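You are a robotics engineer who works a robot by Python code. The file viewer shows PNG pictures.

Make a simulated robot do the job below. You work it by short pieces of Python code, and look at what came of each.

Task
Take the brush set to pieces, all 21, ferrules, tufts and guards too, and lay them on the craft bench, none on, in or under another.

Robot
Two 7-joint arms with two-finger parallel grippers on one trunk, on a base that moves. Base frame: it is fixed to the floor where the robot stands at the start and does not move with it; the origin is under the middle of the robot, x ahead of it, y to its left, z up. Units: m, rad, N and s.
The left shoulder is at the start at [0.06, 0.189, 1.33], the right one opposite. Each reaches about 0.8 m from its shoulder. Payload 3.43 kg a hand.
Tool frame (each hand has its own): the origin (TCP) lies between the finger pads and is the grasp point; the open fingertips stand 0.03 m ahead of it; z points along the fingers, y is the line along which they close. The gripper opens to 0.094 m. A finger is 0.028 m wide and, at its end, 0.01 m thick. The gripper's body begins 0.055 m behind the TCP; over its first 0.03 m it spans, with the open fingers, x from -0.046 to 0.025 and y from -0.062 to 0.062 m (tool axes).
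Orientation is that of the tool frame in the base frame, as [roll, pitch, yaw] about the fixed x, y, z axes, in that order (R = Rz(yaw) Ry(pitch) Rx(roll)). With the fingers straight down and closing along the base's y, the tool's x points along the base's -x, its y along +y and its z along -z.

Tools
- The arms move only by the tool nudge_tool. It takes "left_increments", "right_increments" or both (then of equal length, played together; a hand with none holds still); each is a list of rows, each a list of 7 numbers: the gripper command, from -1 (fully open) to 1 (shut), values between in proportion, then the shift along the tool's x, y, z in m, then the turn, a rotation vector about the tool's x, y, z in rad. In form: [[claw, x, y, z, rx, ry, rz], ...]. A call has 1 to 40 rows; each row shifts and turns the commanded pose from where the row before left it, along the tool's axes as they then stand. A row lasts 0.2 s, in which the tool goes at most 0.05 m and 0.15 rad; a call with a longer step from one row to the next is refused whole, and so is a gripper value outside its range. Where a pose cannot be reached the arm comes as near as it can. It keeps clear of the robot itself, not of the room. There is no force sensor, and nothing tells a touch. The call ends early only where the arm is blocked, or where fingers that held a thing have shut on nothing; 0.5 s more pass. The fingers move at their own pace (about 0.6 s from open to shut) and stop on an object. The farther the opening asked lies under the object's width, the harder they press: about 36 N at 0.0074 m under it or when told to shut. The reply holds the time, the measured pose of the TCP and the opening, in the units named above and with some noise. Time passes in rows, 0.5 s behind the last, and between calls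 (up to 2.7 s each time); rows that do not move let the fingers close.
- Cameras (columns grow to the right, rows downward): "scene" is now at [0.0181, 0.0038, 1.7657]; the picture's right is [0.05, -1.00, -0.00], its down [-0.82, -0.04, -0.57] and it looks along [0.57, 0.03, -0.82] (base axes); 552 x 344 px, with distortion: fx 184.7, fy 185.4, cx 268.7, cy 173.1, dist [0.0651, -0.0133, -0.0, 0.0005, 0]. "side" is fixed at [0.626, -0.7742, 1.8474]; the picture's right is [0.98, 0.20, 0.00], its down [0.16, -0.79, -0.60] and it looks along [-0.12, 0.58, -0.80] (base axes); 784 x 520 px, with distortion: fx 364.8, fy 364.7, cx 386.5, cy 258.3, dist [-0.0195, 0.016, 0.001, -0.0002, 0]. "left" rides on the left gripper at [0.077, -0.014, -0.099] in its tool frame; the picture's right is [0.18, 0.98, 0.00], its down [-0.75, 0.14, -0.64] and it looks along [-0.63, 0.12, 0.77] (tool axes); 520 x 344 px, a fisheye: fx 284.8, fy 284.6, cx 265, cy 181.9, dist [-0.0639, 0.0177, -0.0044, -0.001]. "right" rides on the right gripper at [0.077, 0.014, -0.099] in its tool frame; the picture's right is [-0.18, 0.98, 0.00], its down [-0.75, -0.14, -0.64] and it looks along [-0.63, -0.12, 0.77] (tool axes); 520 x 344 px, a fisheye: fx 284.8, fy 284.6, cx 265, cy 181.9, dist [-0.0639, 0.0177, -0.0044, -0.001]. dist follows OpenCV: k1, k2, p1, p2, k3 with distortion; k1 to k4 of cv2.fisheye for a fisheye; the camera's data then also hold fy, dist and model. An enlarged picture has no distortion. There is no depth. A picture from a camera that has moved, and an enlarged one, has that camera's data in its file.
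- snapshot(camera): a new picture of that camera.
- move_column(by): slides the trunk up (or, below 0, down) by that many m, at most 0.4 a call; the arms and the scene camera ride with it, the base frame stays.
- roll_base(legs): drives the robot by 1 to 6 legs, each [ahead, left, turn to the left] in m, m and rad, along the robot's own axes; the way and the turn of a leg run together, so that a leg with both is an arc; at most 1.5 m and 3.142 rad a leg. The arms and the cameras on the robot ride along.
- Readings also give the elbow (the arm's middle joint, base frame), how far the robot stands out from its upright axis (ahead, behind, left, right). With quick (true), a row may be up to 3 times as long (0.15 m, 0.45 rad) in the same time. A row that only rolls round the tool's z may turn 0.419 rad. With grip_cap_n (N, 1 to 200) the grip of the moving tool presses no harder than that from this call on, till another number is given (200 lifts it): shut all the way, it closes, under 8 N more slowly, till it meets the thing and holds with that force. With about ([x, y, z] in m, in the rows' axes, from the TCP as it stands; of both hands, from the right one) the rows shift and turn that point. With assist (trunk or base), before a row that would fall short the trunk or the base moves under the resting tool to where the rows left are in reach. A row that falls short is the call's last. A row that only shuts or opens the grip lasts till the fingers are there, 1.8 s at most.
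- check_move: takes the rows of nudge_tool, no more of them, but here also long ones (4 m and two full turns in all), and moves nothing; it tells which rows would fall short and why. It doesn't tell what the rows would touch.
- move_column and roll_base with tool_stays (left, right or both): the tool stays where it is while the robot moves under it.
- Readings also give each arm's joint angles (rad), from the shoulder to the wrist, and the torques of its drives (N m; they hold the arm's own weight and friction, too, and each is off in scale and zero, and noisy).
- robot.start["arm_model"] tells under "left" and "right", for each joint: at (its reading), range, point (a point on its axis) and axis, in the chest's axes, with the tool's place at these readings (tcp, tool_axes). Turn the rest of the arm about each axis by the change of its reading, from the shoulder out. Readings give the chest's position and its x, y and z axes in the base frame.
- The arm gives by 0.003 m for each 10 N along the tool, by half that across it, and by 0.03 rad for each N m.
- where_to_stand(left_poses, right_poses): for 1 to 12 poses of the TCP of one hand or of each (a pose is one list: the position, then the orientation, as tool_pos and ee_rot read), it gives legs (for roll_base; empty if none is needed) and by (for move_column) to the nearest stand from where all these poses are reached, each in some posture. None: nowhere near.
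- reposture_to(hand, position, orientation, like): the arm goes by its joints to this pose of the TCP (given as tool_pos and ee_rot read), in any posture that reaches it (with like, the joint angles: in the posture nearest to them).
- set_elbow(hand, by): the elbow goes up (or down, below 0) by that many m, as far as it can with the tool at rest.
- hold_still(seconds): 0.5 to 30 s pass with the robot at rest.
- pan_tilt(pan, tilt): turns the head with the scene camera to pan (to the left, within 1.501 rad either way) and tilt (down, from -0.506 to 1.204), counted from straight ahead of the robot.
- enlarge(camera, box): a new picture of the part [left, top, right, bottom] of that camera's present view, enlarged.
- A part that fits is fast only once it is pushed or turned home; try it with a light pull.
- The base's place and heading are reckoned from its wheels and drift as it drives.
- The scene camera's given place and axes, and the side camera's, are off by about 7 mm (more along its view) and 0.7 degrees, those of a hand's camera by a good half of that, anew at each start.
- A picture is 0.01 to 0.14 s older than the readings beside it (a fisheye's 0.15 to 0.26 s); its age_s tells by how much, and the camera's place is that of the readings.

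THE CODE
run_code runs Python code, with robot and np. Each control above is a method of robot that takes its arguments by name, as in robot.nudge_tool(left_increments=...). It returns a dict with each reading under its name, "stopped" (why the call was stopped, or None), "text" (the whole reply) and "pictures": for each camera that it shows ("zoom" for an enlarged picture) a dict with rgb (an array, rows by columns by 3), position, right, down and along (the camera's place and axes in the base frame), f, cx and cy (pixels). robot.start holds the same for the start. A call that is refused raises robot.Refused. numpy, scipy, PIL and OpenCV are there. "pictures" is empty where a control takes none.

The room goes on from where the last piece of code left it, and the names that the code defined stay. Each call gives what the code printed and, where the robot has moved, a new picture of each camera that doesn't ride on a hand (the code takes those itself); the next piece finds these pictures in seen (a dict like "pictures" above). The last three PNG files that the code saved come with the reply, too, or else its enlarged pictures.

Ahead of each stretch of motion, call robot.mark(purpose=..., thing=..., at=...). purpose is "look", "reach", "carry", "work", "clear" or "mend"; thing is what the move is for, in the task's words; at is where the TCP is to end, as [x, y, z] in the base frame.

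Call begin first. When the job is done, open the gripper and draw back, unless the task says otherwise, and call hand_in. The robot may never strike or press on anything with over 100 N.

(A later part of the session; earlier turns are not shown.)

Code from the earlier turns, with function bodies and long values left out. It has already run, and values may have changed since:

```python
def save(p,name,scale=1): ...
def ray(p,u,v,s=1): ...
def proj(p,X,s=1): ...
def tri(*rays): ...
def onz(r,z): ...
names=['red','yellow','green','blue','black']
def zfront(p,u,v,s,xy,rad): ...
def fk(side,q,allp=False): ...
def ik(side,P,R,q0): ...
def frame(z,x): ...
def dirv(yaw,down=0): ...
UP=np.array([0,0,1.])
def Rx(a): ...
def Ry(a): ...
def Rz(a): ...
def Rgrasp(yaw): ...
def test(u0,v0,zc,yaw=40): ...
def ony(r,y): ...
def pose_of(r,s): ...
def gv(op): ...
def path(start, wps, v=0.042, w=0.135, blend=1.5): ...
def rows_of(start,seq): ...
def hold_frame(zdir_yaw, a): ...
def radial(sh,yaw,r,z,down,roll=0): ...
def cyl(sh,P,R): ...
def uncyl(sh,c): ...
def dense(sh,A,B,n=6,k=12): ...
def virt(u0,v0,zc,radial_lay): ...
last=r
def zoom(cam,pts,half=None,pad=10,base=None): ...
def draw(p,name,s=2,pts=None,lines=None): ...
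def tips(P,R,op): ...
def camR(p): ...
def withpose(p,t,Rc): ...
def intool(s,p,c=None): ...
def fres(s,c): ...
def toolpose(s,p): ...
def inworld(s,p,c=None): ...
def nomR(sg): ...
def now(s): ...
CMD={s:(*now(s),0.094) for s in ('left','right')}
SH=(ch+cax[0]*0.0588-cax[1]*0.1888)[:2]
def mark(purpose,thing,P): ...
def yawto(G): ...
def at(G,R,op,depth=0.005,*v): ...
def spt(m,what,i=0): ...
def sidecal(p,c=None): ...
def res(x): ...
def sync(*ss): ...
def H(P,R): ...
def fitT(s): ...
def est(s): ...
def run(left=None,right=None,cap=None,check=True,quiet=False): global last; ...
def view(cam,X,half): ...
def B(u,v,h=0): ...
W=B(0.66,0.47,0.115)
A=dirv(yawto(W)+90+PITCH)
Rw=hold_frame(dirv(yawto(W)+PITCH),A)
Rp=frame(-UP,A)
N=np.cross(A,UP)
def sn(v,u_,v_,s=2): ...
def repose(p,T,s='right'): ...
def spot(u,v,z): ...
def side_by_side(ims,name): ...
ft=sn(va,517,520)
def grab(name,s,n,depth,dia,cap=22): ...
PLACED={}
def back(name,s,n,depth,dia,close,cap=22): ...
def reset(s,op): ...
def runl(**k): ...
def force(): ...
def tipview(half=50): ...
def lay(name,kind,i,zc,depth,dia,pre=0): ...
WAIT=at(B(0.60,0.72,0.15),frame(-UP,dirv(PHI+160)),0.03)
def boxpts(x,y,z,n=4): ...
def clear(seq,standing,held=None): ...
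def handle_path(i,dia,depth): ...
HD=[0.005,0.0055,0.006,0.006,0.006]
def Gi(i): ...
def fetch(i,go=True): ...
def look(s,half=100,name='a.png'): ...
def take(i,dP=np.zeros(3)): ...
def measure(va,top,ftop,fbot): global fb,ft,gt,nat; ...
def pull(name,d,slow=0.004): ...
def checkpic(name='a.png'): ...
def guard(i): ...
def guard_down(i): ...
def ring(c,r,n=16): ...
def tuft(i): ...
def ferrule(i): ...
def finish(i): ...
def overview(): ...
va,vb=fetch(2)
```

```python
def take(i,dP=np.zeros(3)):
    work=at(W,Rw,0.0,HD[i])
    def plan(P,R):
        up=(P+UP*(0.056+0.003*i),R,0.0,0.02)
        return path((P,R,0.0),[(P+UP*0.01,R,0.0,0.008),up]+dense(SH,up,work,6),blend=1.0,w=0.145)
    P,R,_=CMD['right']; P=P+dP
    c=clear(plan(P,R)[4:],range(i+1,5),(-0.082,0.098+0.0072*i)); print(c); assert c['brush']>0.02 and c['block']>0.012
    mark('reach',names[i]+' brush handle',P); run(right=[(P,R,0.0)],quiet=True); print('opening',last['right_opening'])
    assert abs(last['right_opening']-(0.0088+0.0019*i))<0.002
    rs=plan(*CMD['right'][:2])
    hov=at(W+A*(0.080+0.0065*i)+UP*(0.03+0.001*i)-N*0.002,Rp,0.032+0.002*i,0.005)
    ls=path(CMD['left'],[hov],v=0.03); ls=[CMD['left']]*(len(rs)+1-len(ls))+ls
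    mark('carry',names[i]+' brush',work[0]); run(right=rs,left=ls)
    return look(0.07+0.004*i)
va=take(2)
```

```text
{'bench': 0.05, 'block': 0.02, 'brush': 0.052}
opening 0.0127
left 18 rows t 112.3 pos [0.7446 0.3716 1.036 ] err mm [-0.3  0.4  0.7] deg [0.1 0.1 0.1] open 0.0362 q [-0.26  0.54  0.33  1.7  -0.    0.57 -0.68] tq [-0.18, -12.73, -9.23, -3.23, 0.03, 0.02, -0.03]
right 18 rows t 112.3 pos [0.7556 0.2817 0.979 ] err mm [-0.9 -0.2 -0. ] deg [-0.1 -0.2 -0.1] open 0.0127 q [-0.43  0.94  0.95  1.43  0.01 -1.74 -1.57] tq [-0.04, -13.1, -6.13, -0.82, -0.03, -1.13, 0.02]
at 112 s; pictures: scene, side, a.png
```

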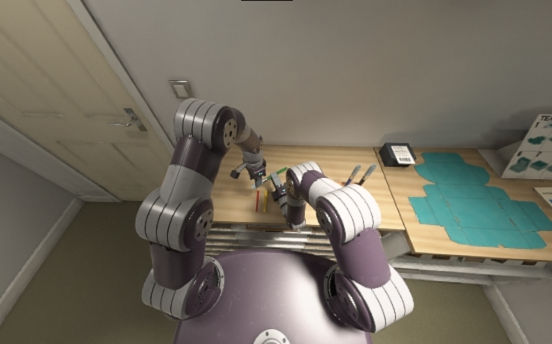

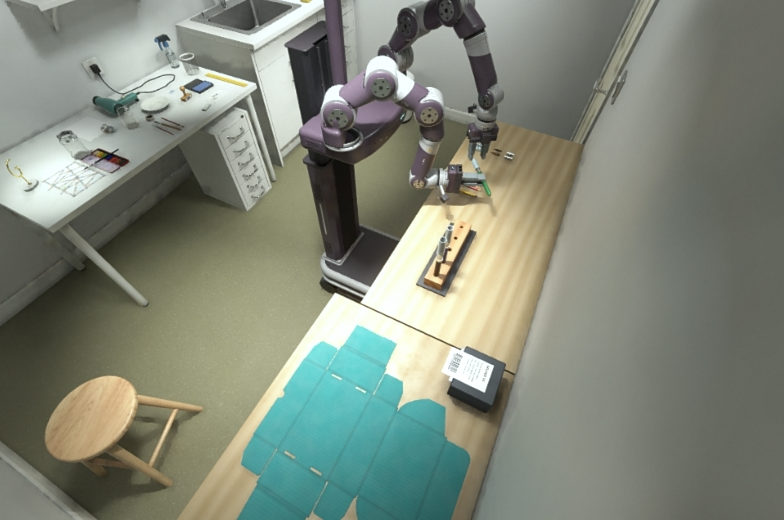

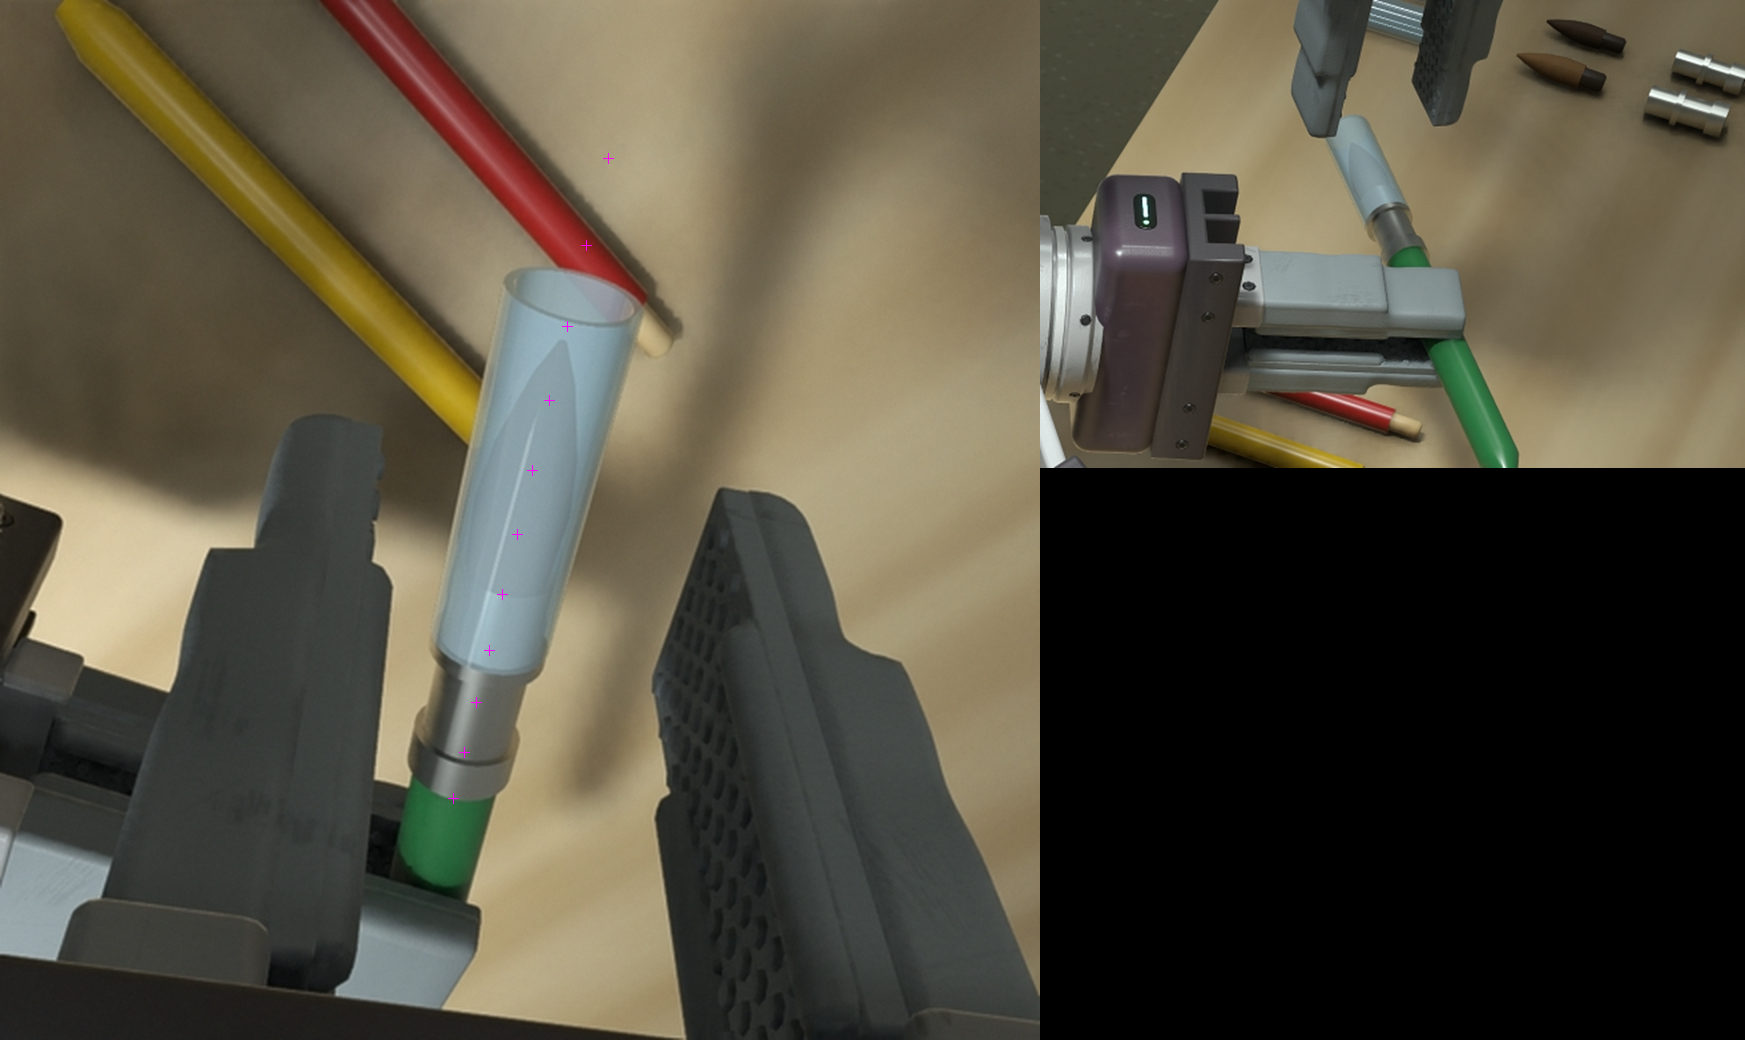

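```python
measure(va,(573,297),(510,572),(460,765)); guard(2)
```

```text
guard top [ 0.1137 -0.0002] ferrule top [0.0739 0.0003] bottom [ 0.0373 -0.0002]
left 4 rows t 114.1 pos [0.7464 0.373  1.002 ] err mm [-0.2  0.8 -0.3] deg [0.2 0.2 0. ] open 0.0166 q [-0.26  0.61  0.36  1.66 -0.    0.5  -0.68] tq [0.04, -12.66, -9.54, -3.48, -0.09, 0.11, 0.0]
left 8 rows t 116.1 pos [0.7265 0.4258 1.002 ] err mm [-0.2 -0.   0.4] deg [0.2 0.2 0.1] open 0.0165 q [-0.16  0.5   0.43  1.82 -0.    0.39 -0.78] tq [-0.35, -11.15, -8.63, -3.07, -0.07, 0.11, 0.0]
right opening 0.0127 force (-0.3, 0.3)
at 116 s; pictures: scene, side, a.png
```

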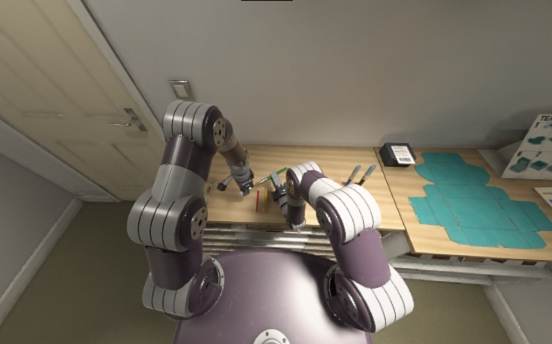

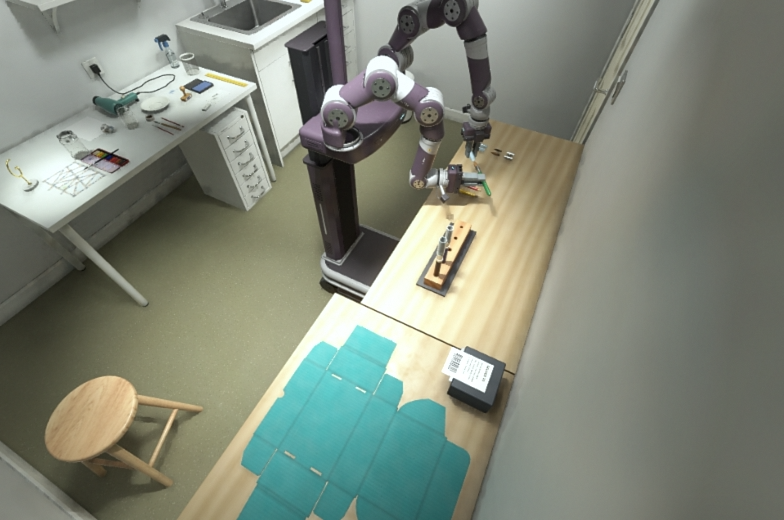

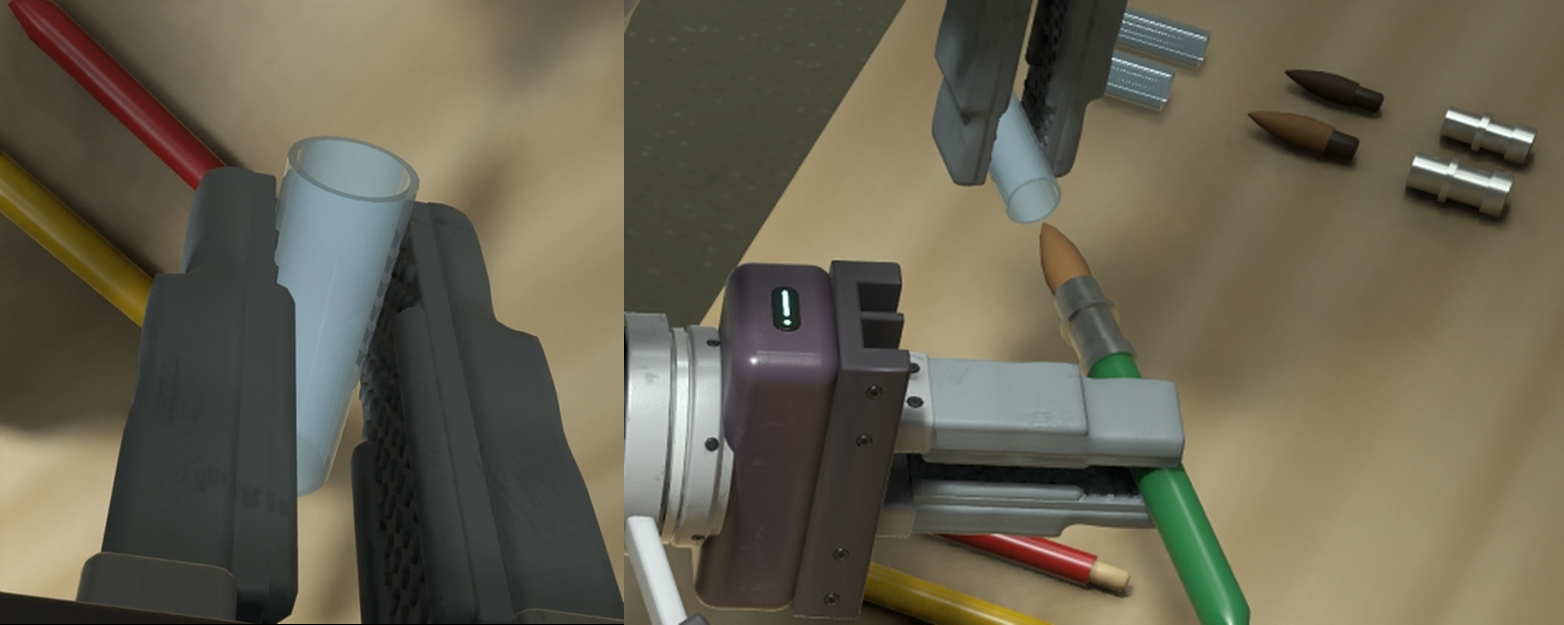

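```python
va=guard_down(2)
```

```text
left 12 rows t 119.4 pos [0.7508 0.586  0.8939] err mm [-0.4  0.1 -1.1] deg [-0.2 -0.3 -0. ] open 0.0165 q [ 0.3   0.77  0.54  1.66  0.02  0.16 -0.33] tq [-0.25, -12.83, -7.85, -1.53, -0.02, 0.02, -0.01]
left 11 rows t 123.6 pos [0.7474 0.3704 1.0312] err mm [1.6 1.1 0. ] deg [-0.1  0.   0. ] open 0.0289 q [-0.26  0.55  0.36  1.66  0.    0.57 -0.69] tq [-0.22, -12.84, -9.13, -3.37, 0.05, 0.01, -0.02]
at 124 s; pictures: scene, side, b.png, a.png
```

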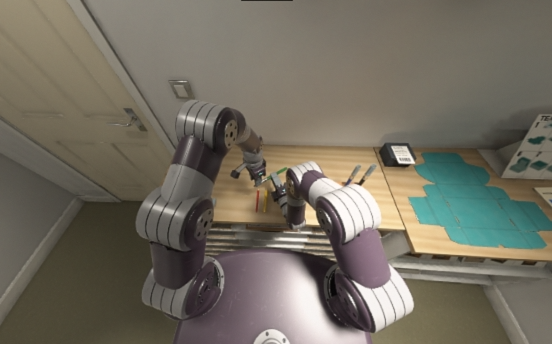

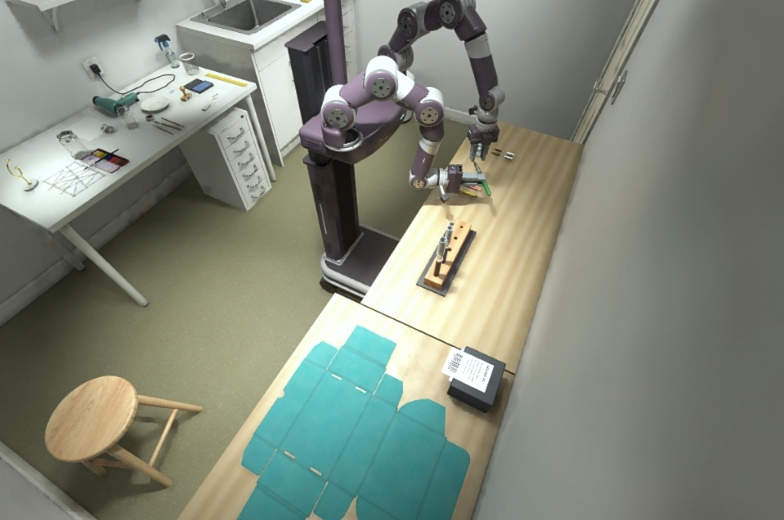

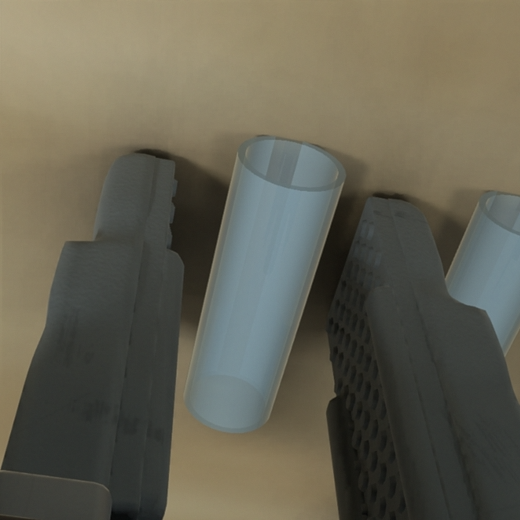

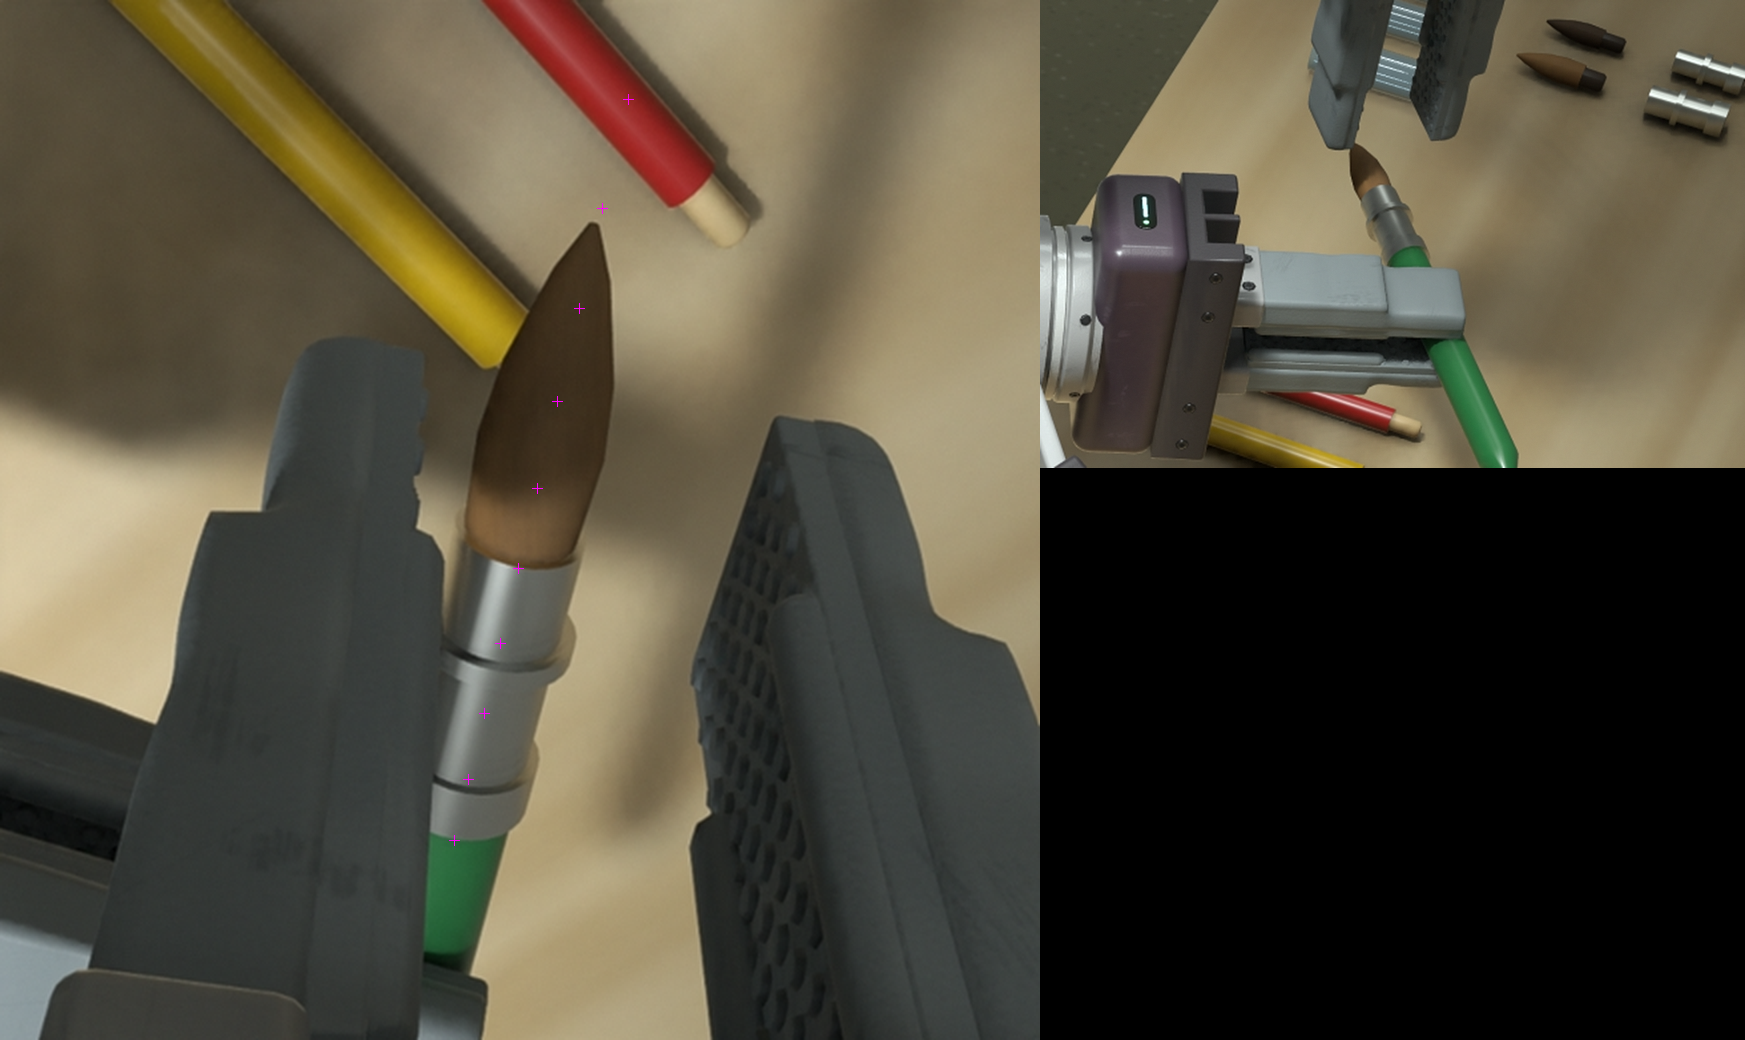

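```python
measure(va,(594,224),(521,533),(467,800)); tuft(2)
```

```text
guard top [ 0.1084 -0.0005] ferrule top [ 0.0744 -0.0006] bottom [0.0367 0.0003]
left 4 rows t 125.7 pos [0.7474 0.3697 1.0032] err mm [ 0.1 -0.5 -0.4] deg [-0.1 -0.1  0. ] open 0.0117 q [-0.26  0.6   0.39  1.64  0.    0.51 -0.68] tq [0.36, -12.36, -9.11, -3.11, 0.0, 0.3, -0.04]
left 6 rows t 127.3 pos [0.7375 0.3958 1.0032] err mm [-0.8  0.9 -0.4] deg [-0.1  0.  -0. ] open 0.0117 q [-0.22  0.55  0.42  1.72  0.    0.45 -0.73] tq [-0.45, -11.8, -8.83, -3.22, -0.08, 0.11, 0.06]
right opening 0.0127 force (-0.2, 0.2)
at 127 s; pictures: scene, side, a.png
```

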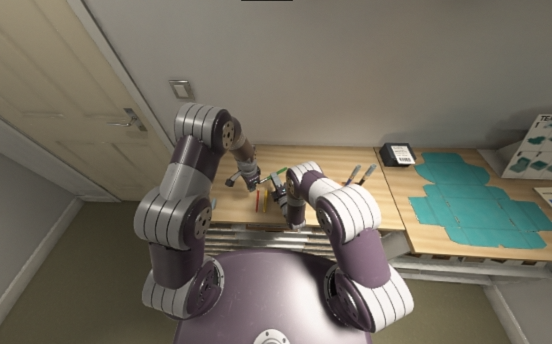

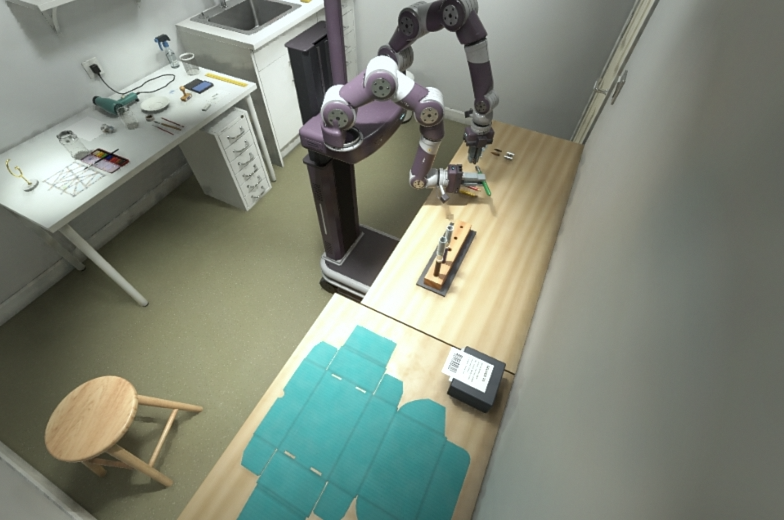

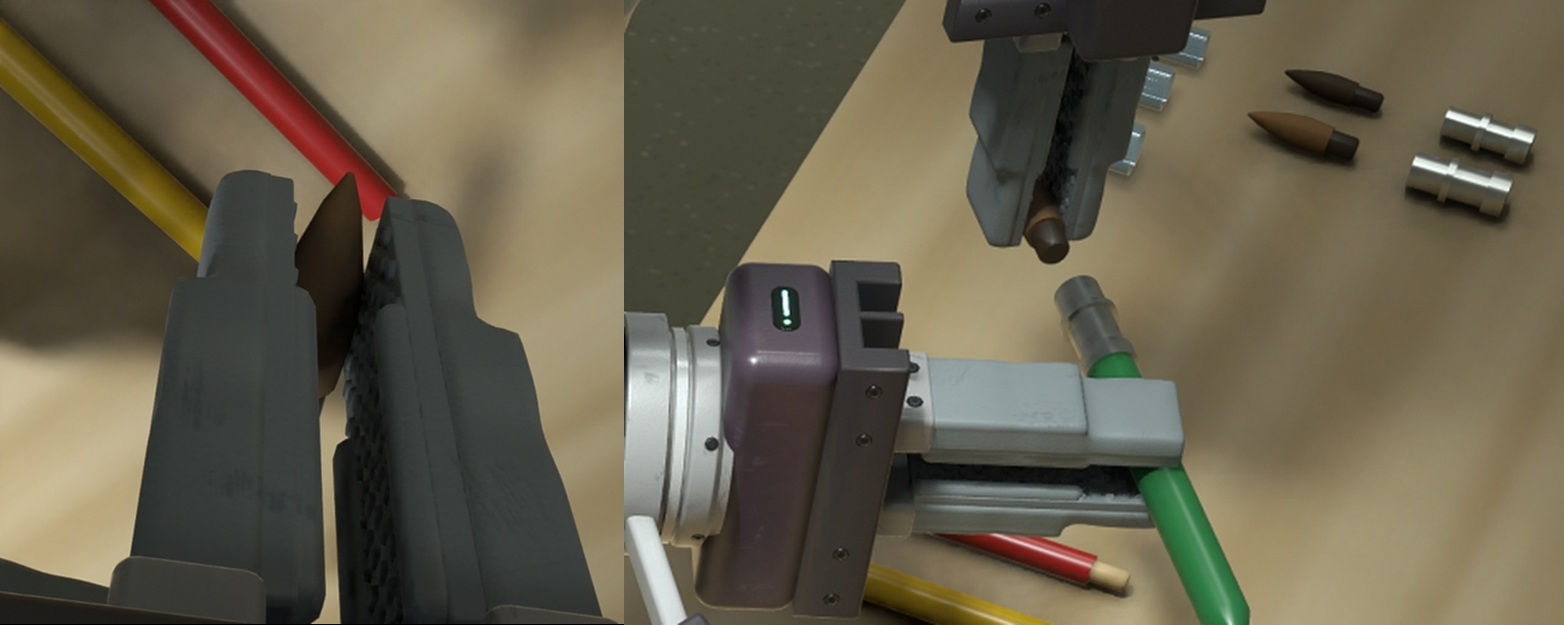

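```python
ferrule(2)
```

```text
left 12 rows t 130.7 pos [0.8298 0.564  0.8932] err mm [-0.2 -0.8 -0.2] deg [-0.   0.2 -0.1] open 0.0117 q [ 0.24  0.94  0.41  1.38  0.    0.42 -0.25] tq [-0.36, -14.93, -9.18, -3.06, 0.04, 0.11, -0.07]
left 14 rows t 135.4 pos [0.7609 0.3349 1.0015] err mm [-0.1 -1.1  0.8] deg [ 0.   0.1 -0.1] open 0.0158 q [-0.32  0.68  0.36  1.5  -0.    0.59 -0.62] tq [0.59, -13.49, -9.19, -3.23, -0.2, 0.25, -0.01]
left 7 rows t 137.3 pos [0.7555 0.3488 1.0016] err mm [-0.3  0.5 -0.7] deg [ 0.1  0.2 -0.1] open 0.0153 q [-0.3   0.64  0.39  1.55 -0.    0.56 -0.65] tq [-0.34, -12.96, -9.6, -3.88, -0.01, 0.11, 0.05]
right opening 0.0127 force (-0.2, 0.2)
at 137 s; pictures: scene, side, b.png, a.png
```

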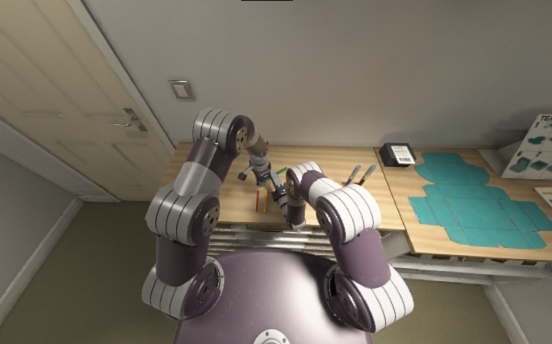

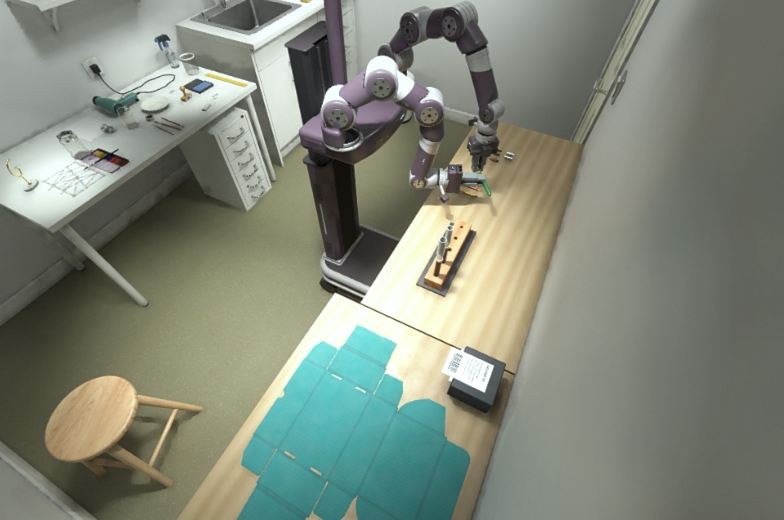

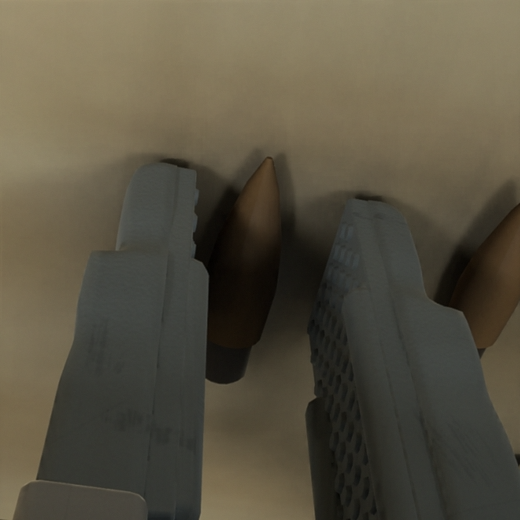

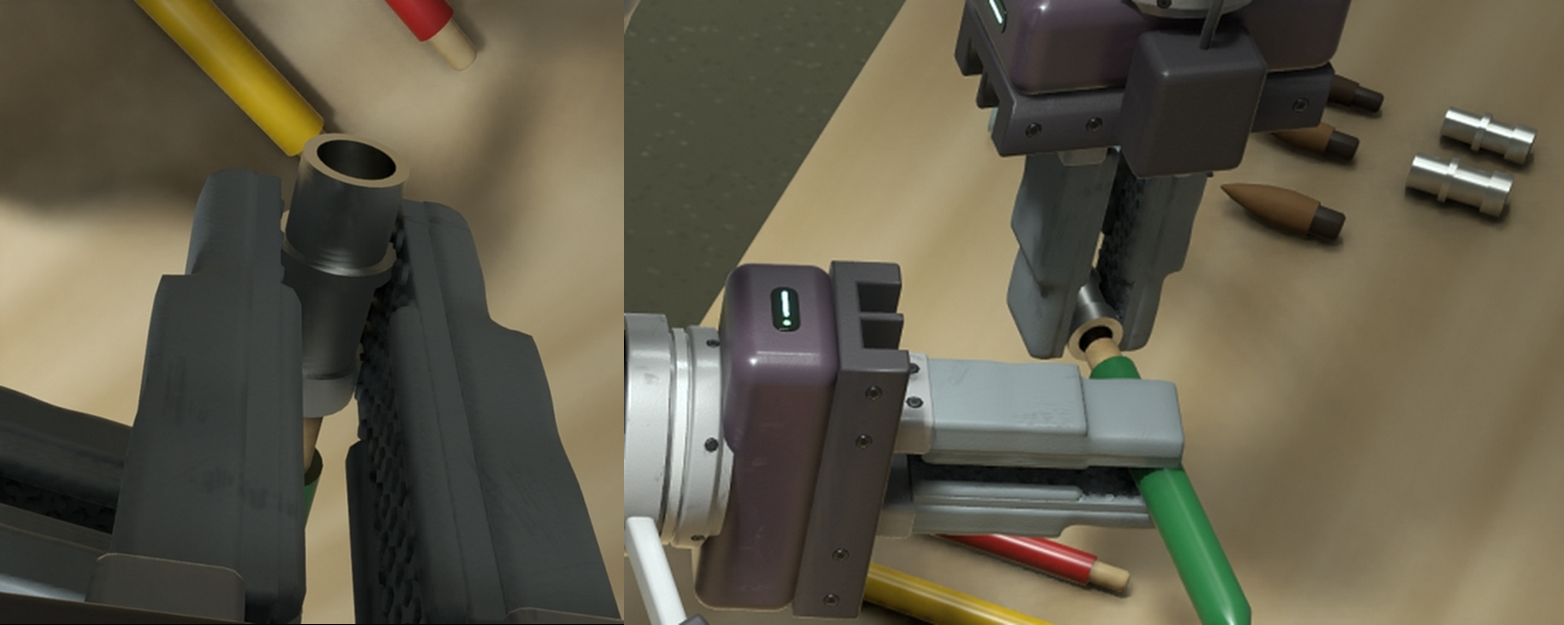

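```python
finish(2); va,vb=fetch(3); overview()
```

```text
left 13 rows t 140.4 pos [0.8963 0.5455 0.8936] err mm [-0.3  0.6 -0.2] deg [ 0. -0. -0.] open 0.0153 q [ 0.21  1.14  0.28  1.07  0.    0.65 -0.21] tq [-0.11, -16.66, -10.13, -4.16, 0.09, -0.08, -0.03]
{'bench': 0.04, 'block': 0.059, 'brush': 0.204} {'bench': 0.008, 'block': 0.059, 'brush': 0.204}
left 23 rows t 146.5 pos [0.7885 0.5423 1.039 ] err mm [0.4 1.4 0.8] deg [-0.   0.   0.1] open 0.029 q [ 0.18  0.46  0.42  1.69  0.    0.56 -0.54] tq [-0.33, -11.81, -9.06, -3.4, 0.02, 0.06, -0.01]
right 23 rows t 146.5 pos [0.7298 0.2939 0.8951] err mm [ 0.  -1.3 -0. ] deg [0.1 0.2 0.2] open 0.0127 q [-0.42  1.13  0.21  1.25  0.13  0.74  0.31] tq [-0.1, -17.06, -9.08, -2.57, 0.02, 0.36, 0.04]
20 {'bench': 0.016, 'block': 0.045, 'brush': 0.06} {'bench': 0.081, 'block': 0.092, 'brush': 0.074}
right 20 rows t 152.1 pos [ 0.6669 -0.0349  0.955 ] err mm [-0.5 -1.4 -1.4] deg [ 0.  -0.1 -0.3] open 0.0337 q [ 0.32  0.6   1.39  1.2   0.   -1.41  0.  ] tq [-0.42, -11.51, -6.47, -1.28, 0.04, -0.98, 0.05]
at 152 s; pictures: scene, side, b.png, a.png, c.png
```

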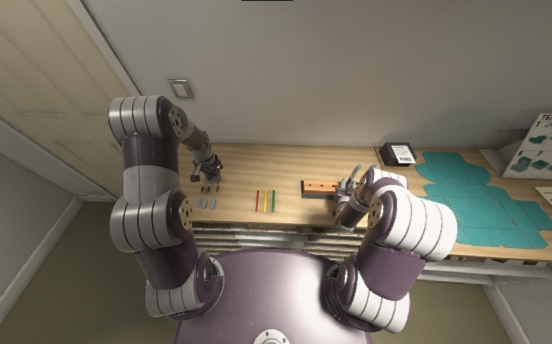

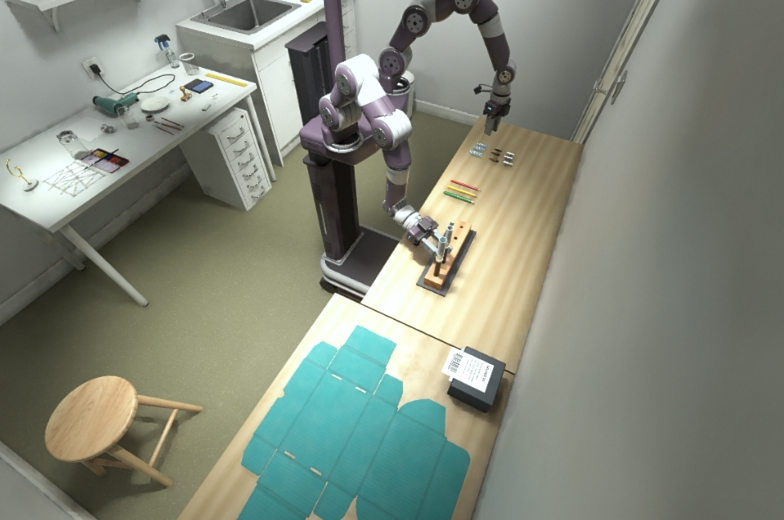

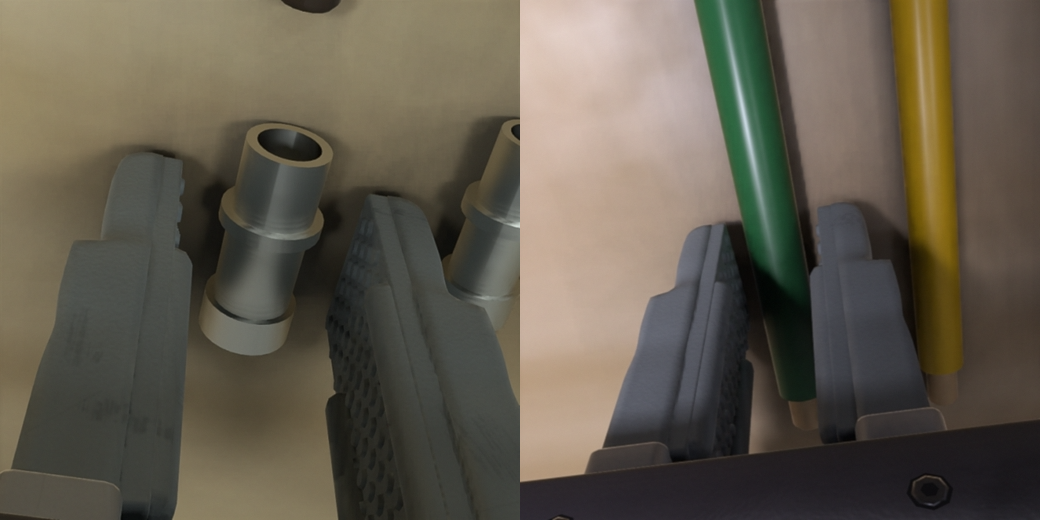

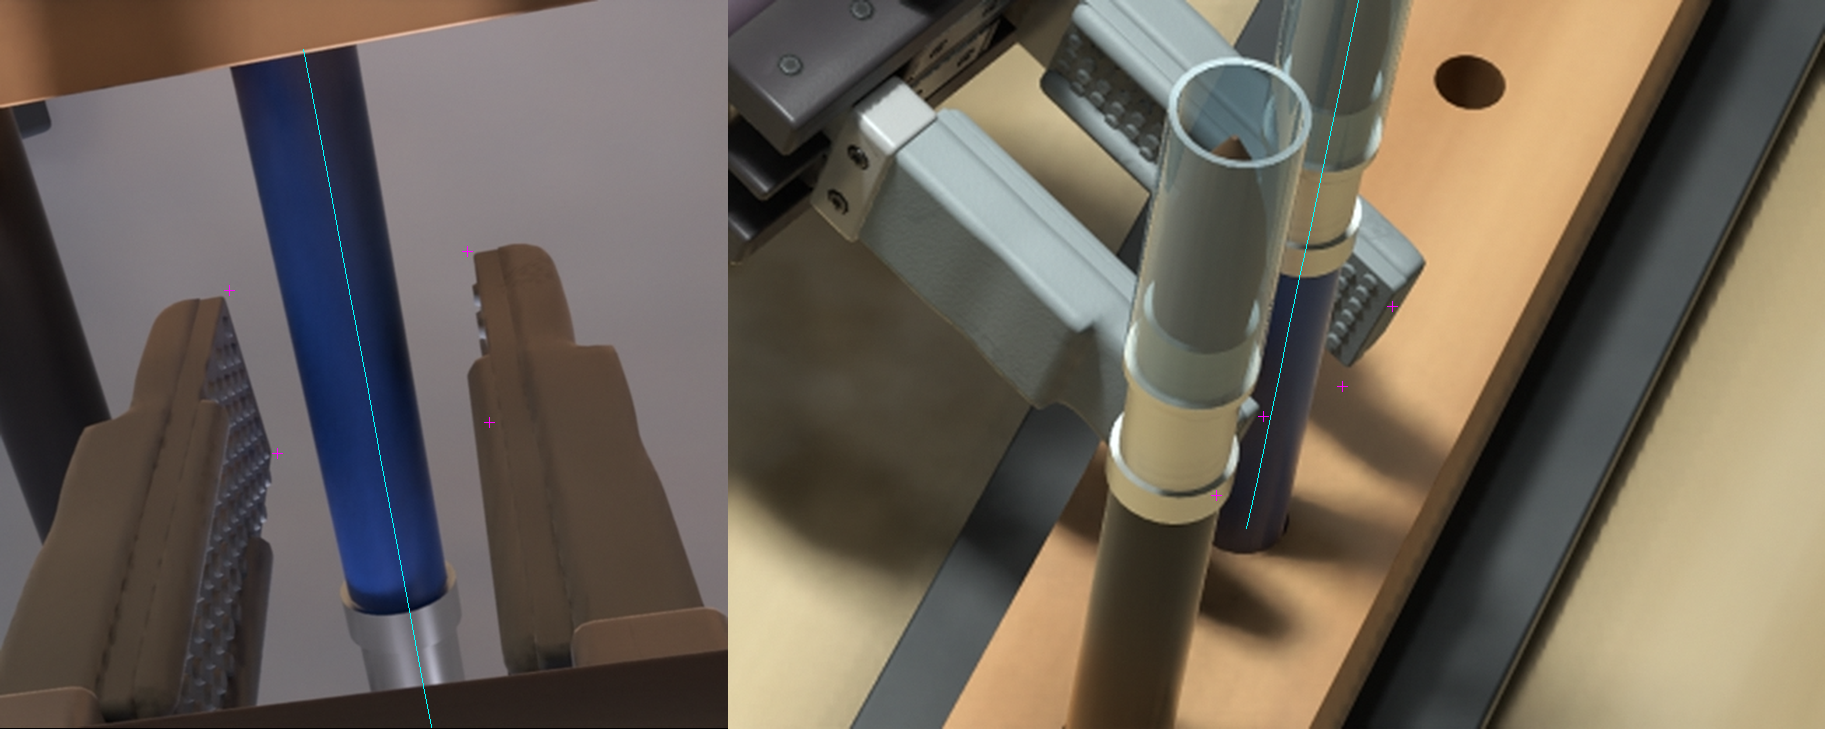

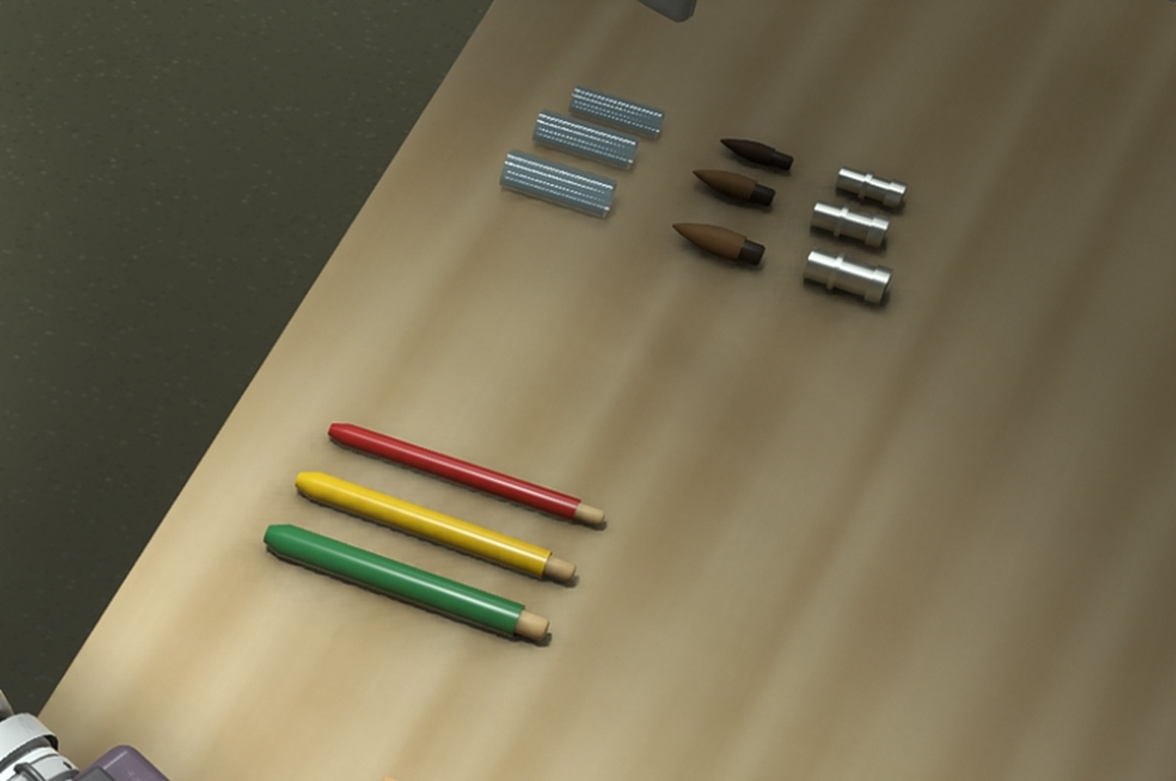

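```python
va=take(3,-0.0014*CMD['right'][1][:,1])
```

```text
{'bench': 0.052, 'block': 0.022, 'brush': 0.049}
opening 0.0144
left 19 rows t 157.2 pos [0.7423 0.3777 1.037 ] err mm [ 0.4 -0.9 -0. ] deg [-0.1 -0.1 -0.1] open 0.0383 q [-0.26  0.5   0.36  1.7   0.    0.57 -0.7 ] tq [0.04, -12.5, -9.05, -3.61, 0.06, -0.07, -0.06]
right 19 rows t 157.2 pos [0.7556 0.2817 0.979 ] err mm [ 0.9 -0.3  0.2] deg [ 0.2 -0.  -0.1] open 0.0144 q [-0.43  0.7   1.37  1.08  0.01 -1.58 -1.57] tq [-0.13, -12.09, -6.39, -1.63, 0.05, -1.1, 0.06]
at 157 s; pictures: scene, side, a.png
```

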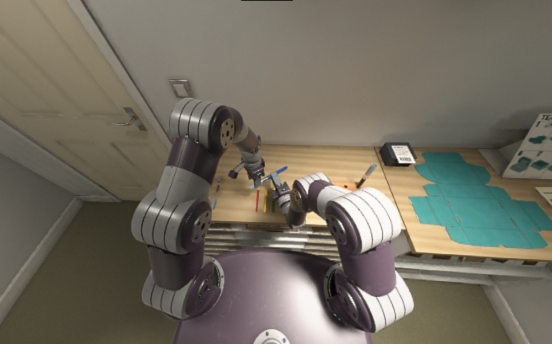

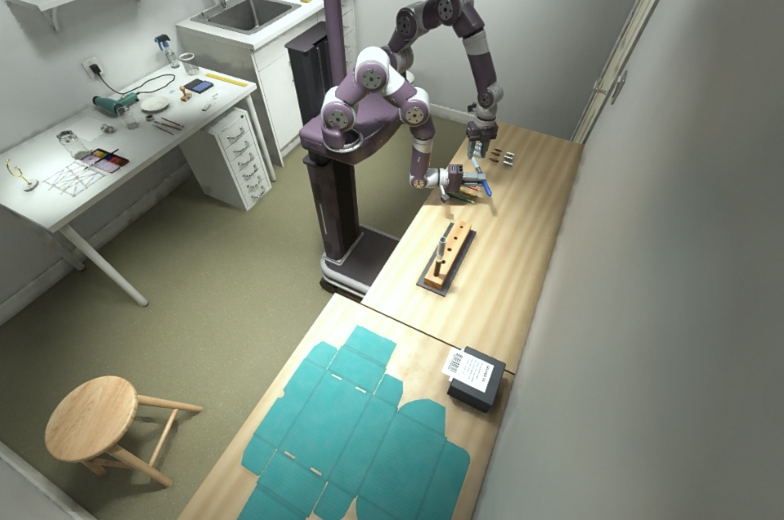

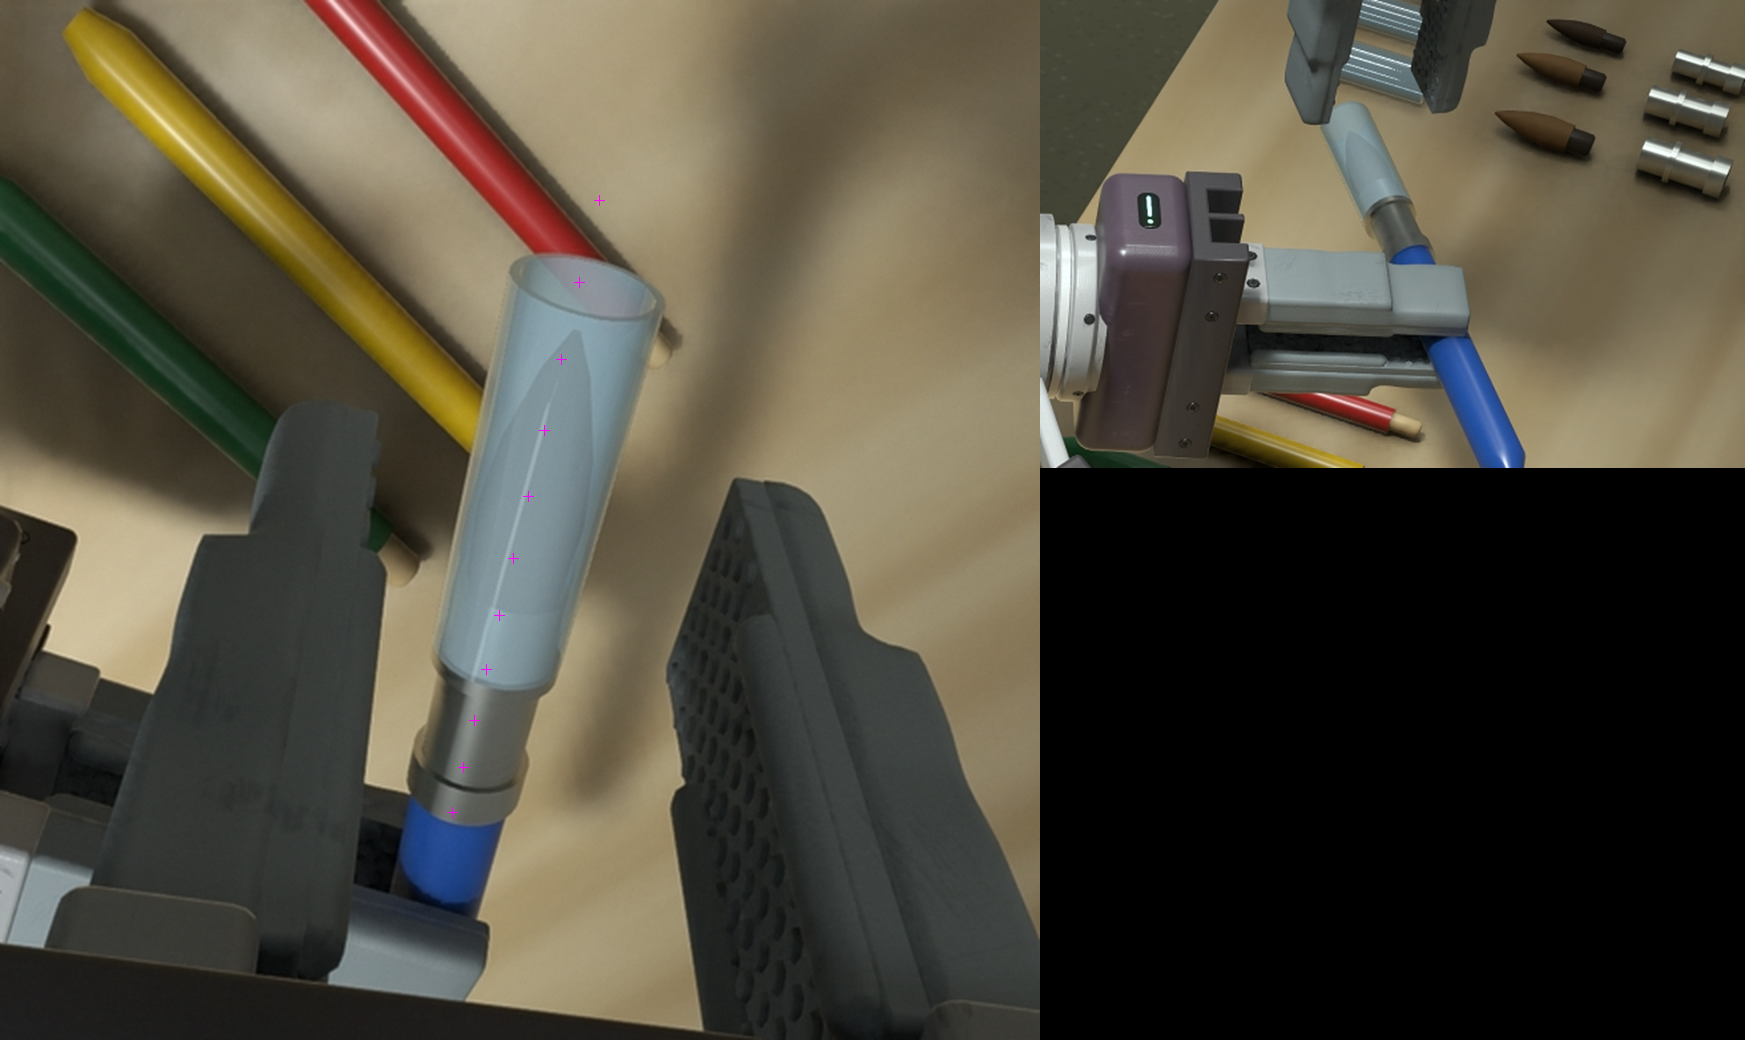

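```python
measure(va,(587,287),(515,583),(464,785)); guard(3)
```

```text
guard top [0.1197 0.0009] ferrule top [0.076 0.001] bottom [0.0363 0.0008]
left 4 rows t 159.0 pos [0.7452 0.379  1.001 ] err mm [-0.4 -0.5 -0.5] deg [-0.1  0.1 -0.2] open 0.0181 q [-0.25  0.59  0.39  1.66  0.    0.5  -0.7 ] tq [-0.26, -13.48, -8.92, -2.89, -0.1, 0.13, 0.04]
left 8 rows t 161.1 pos [0.7238 0.4357 1.001 ] err mm [-0.6 -0.  -0.5] deg [-0.1  0.2 -0.2] open 0.0181 q [-0.14  0.47  0.46  1.82  0.    0.39 -0.81] tq [-0.05, -11.63, -8.63, -2.44, -0.05, 0.11, 0.04]
right opening 0.0144 force (-0.3, -0.1)
at 161 s; pictures: scene, side, a.png
```

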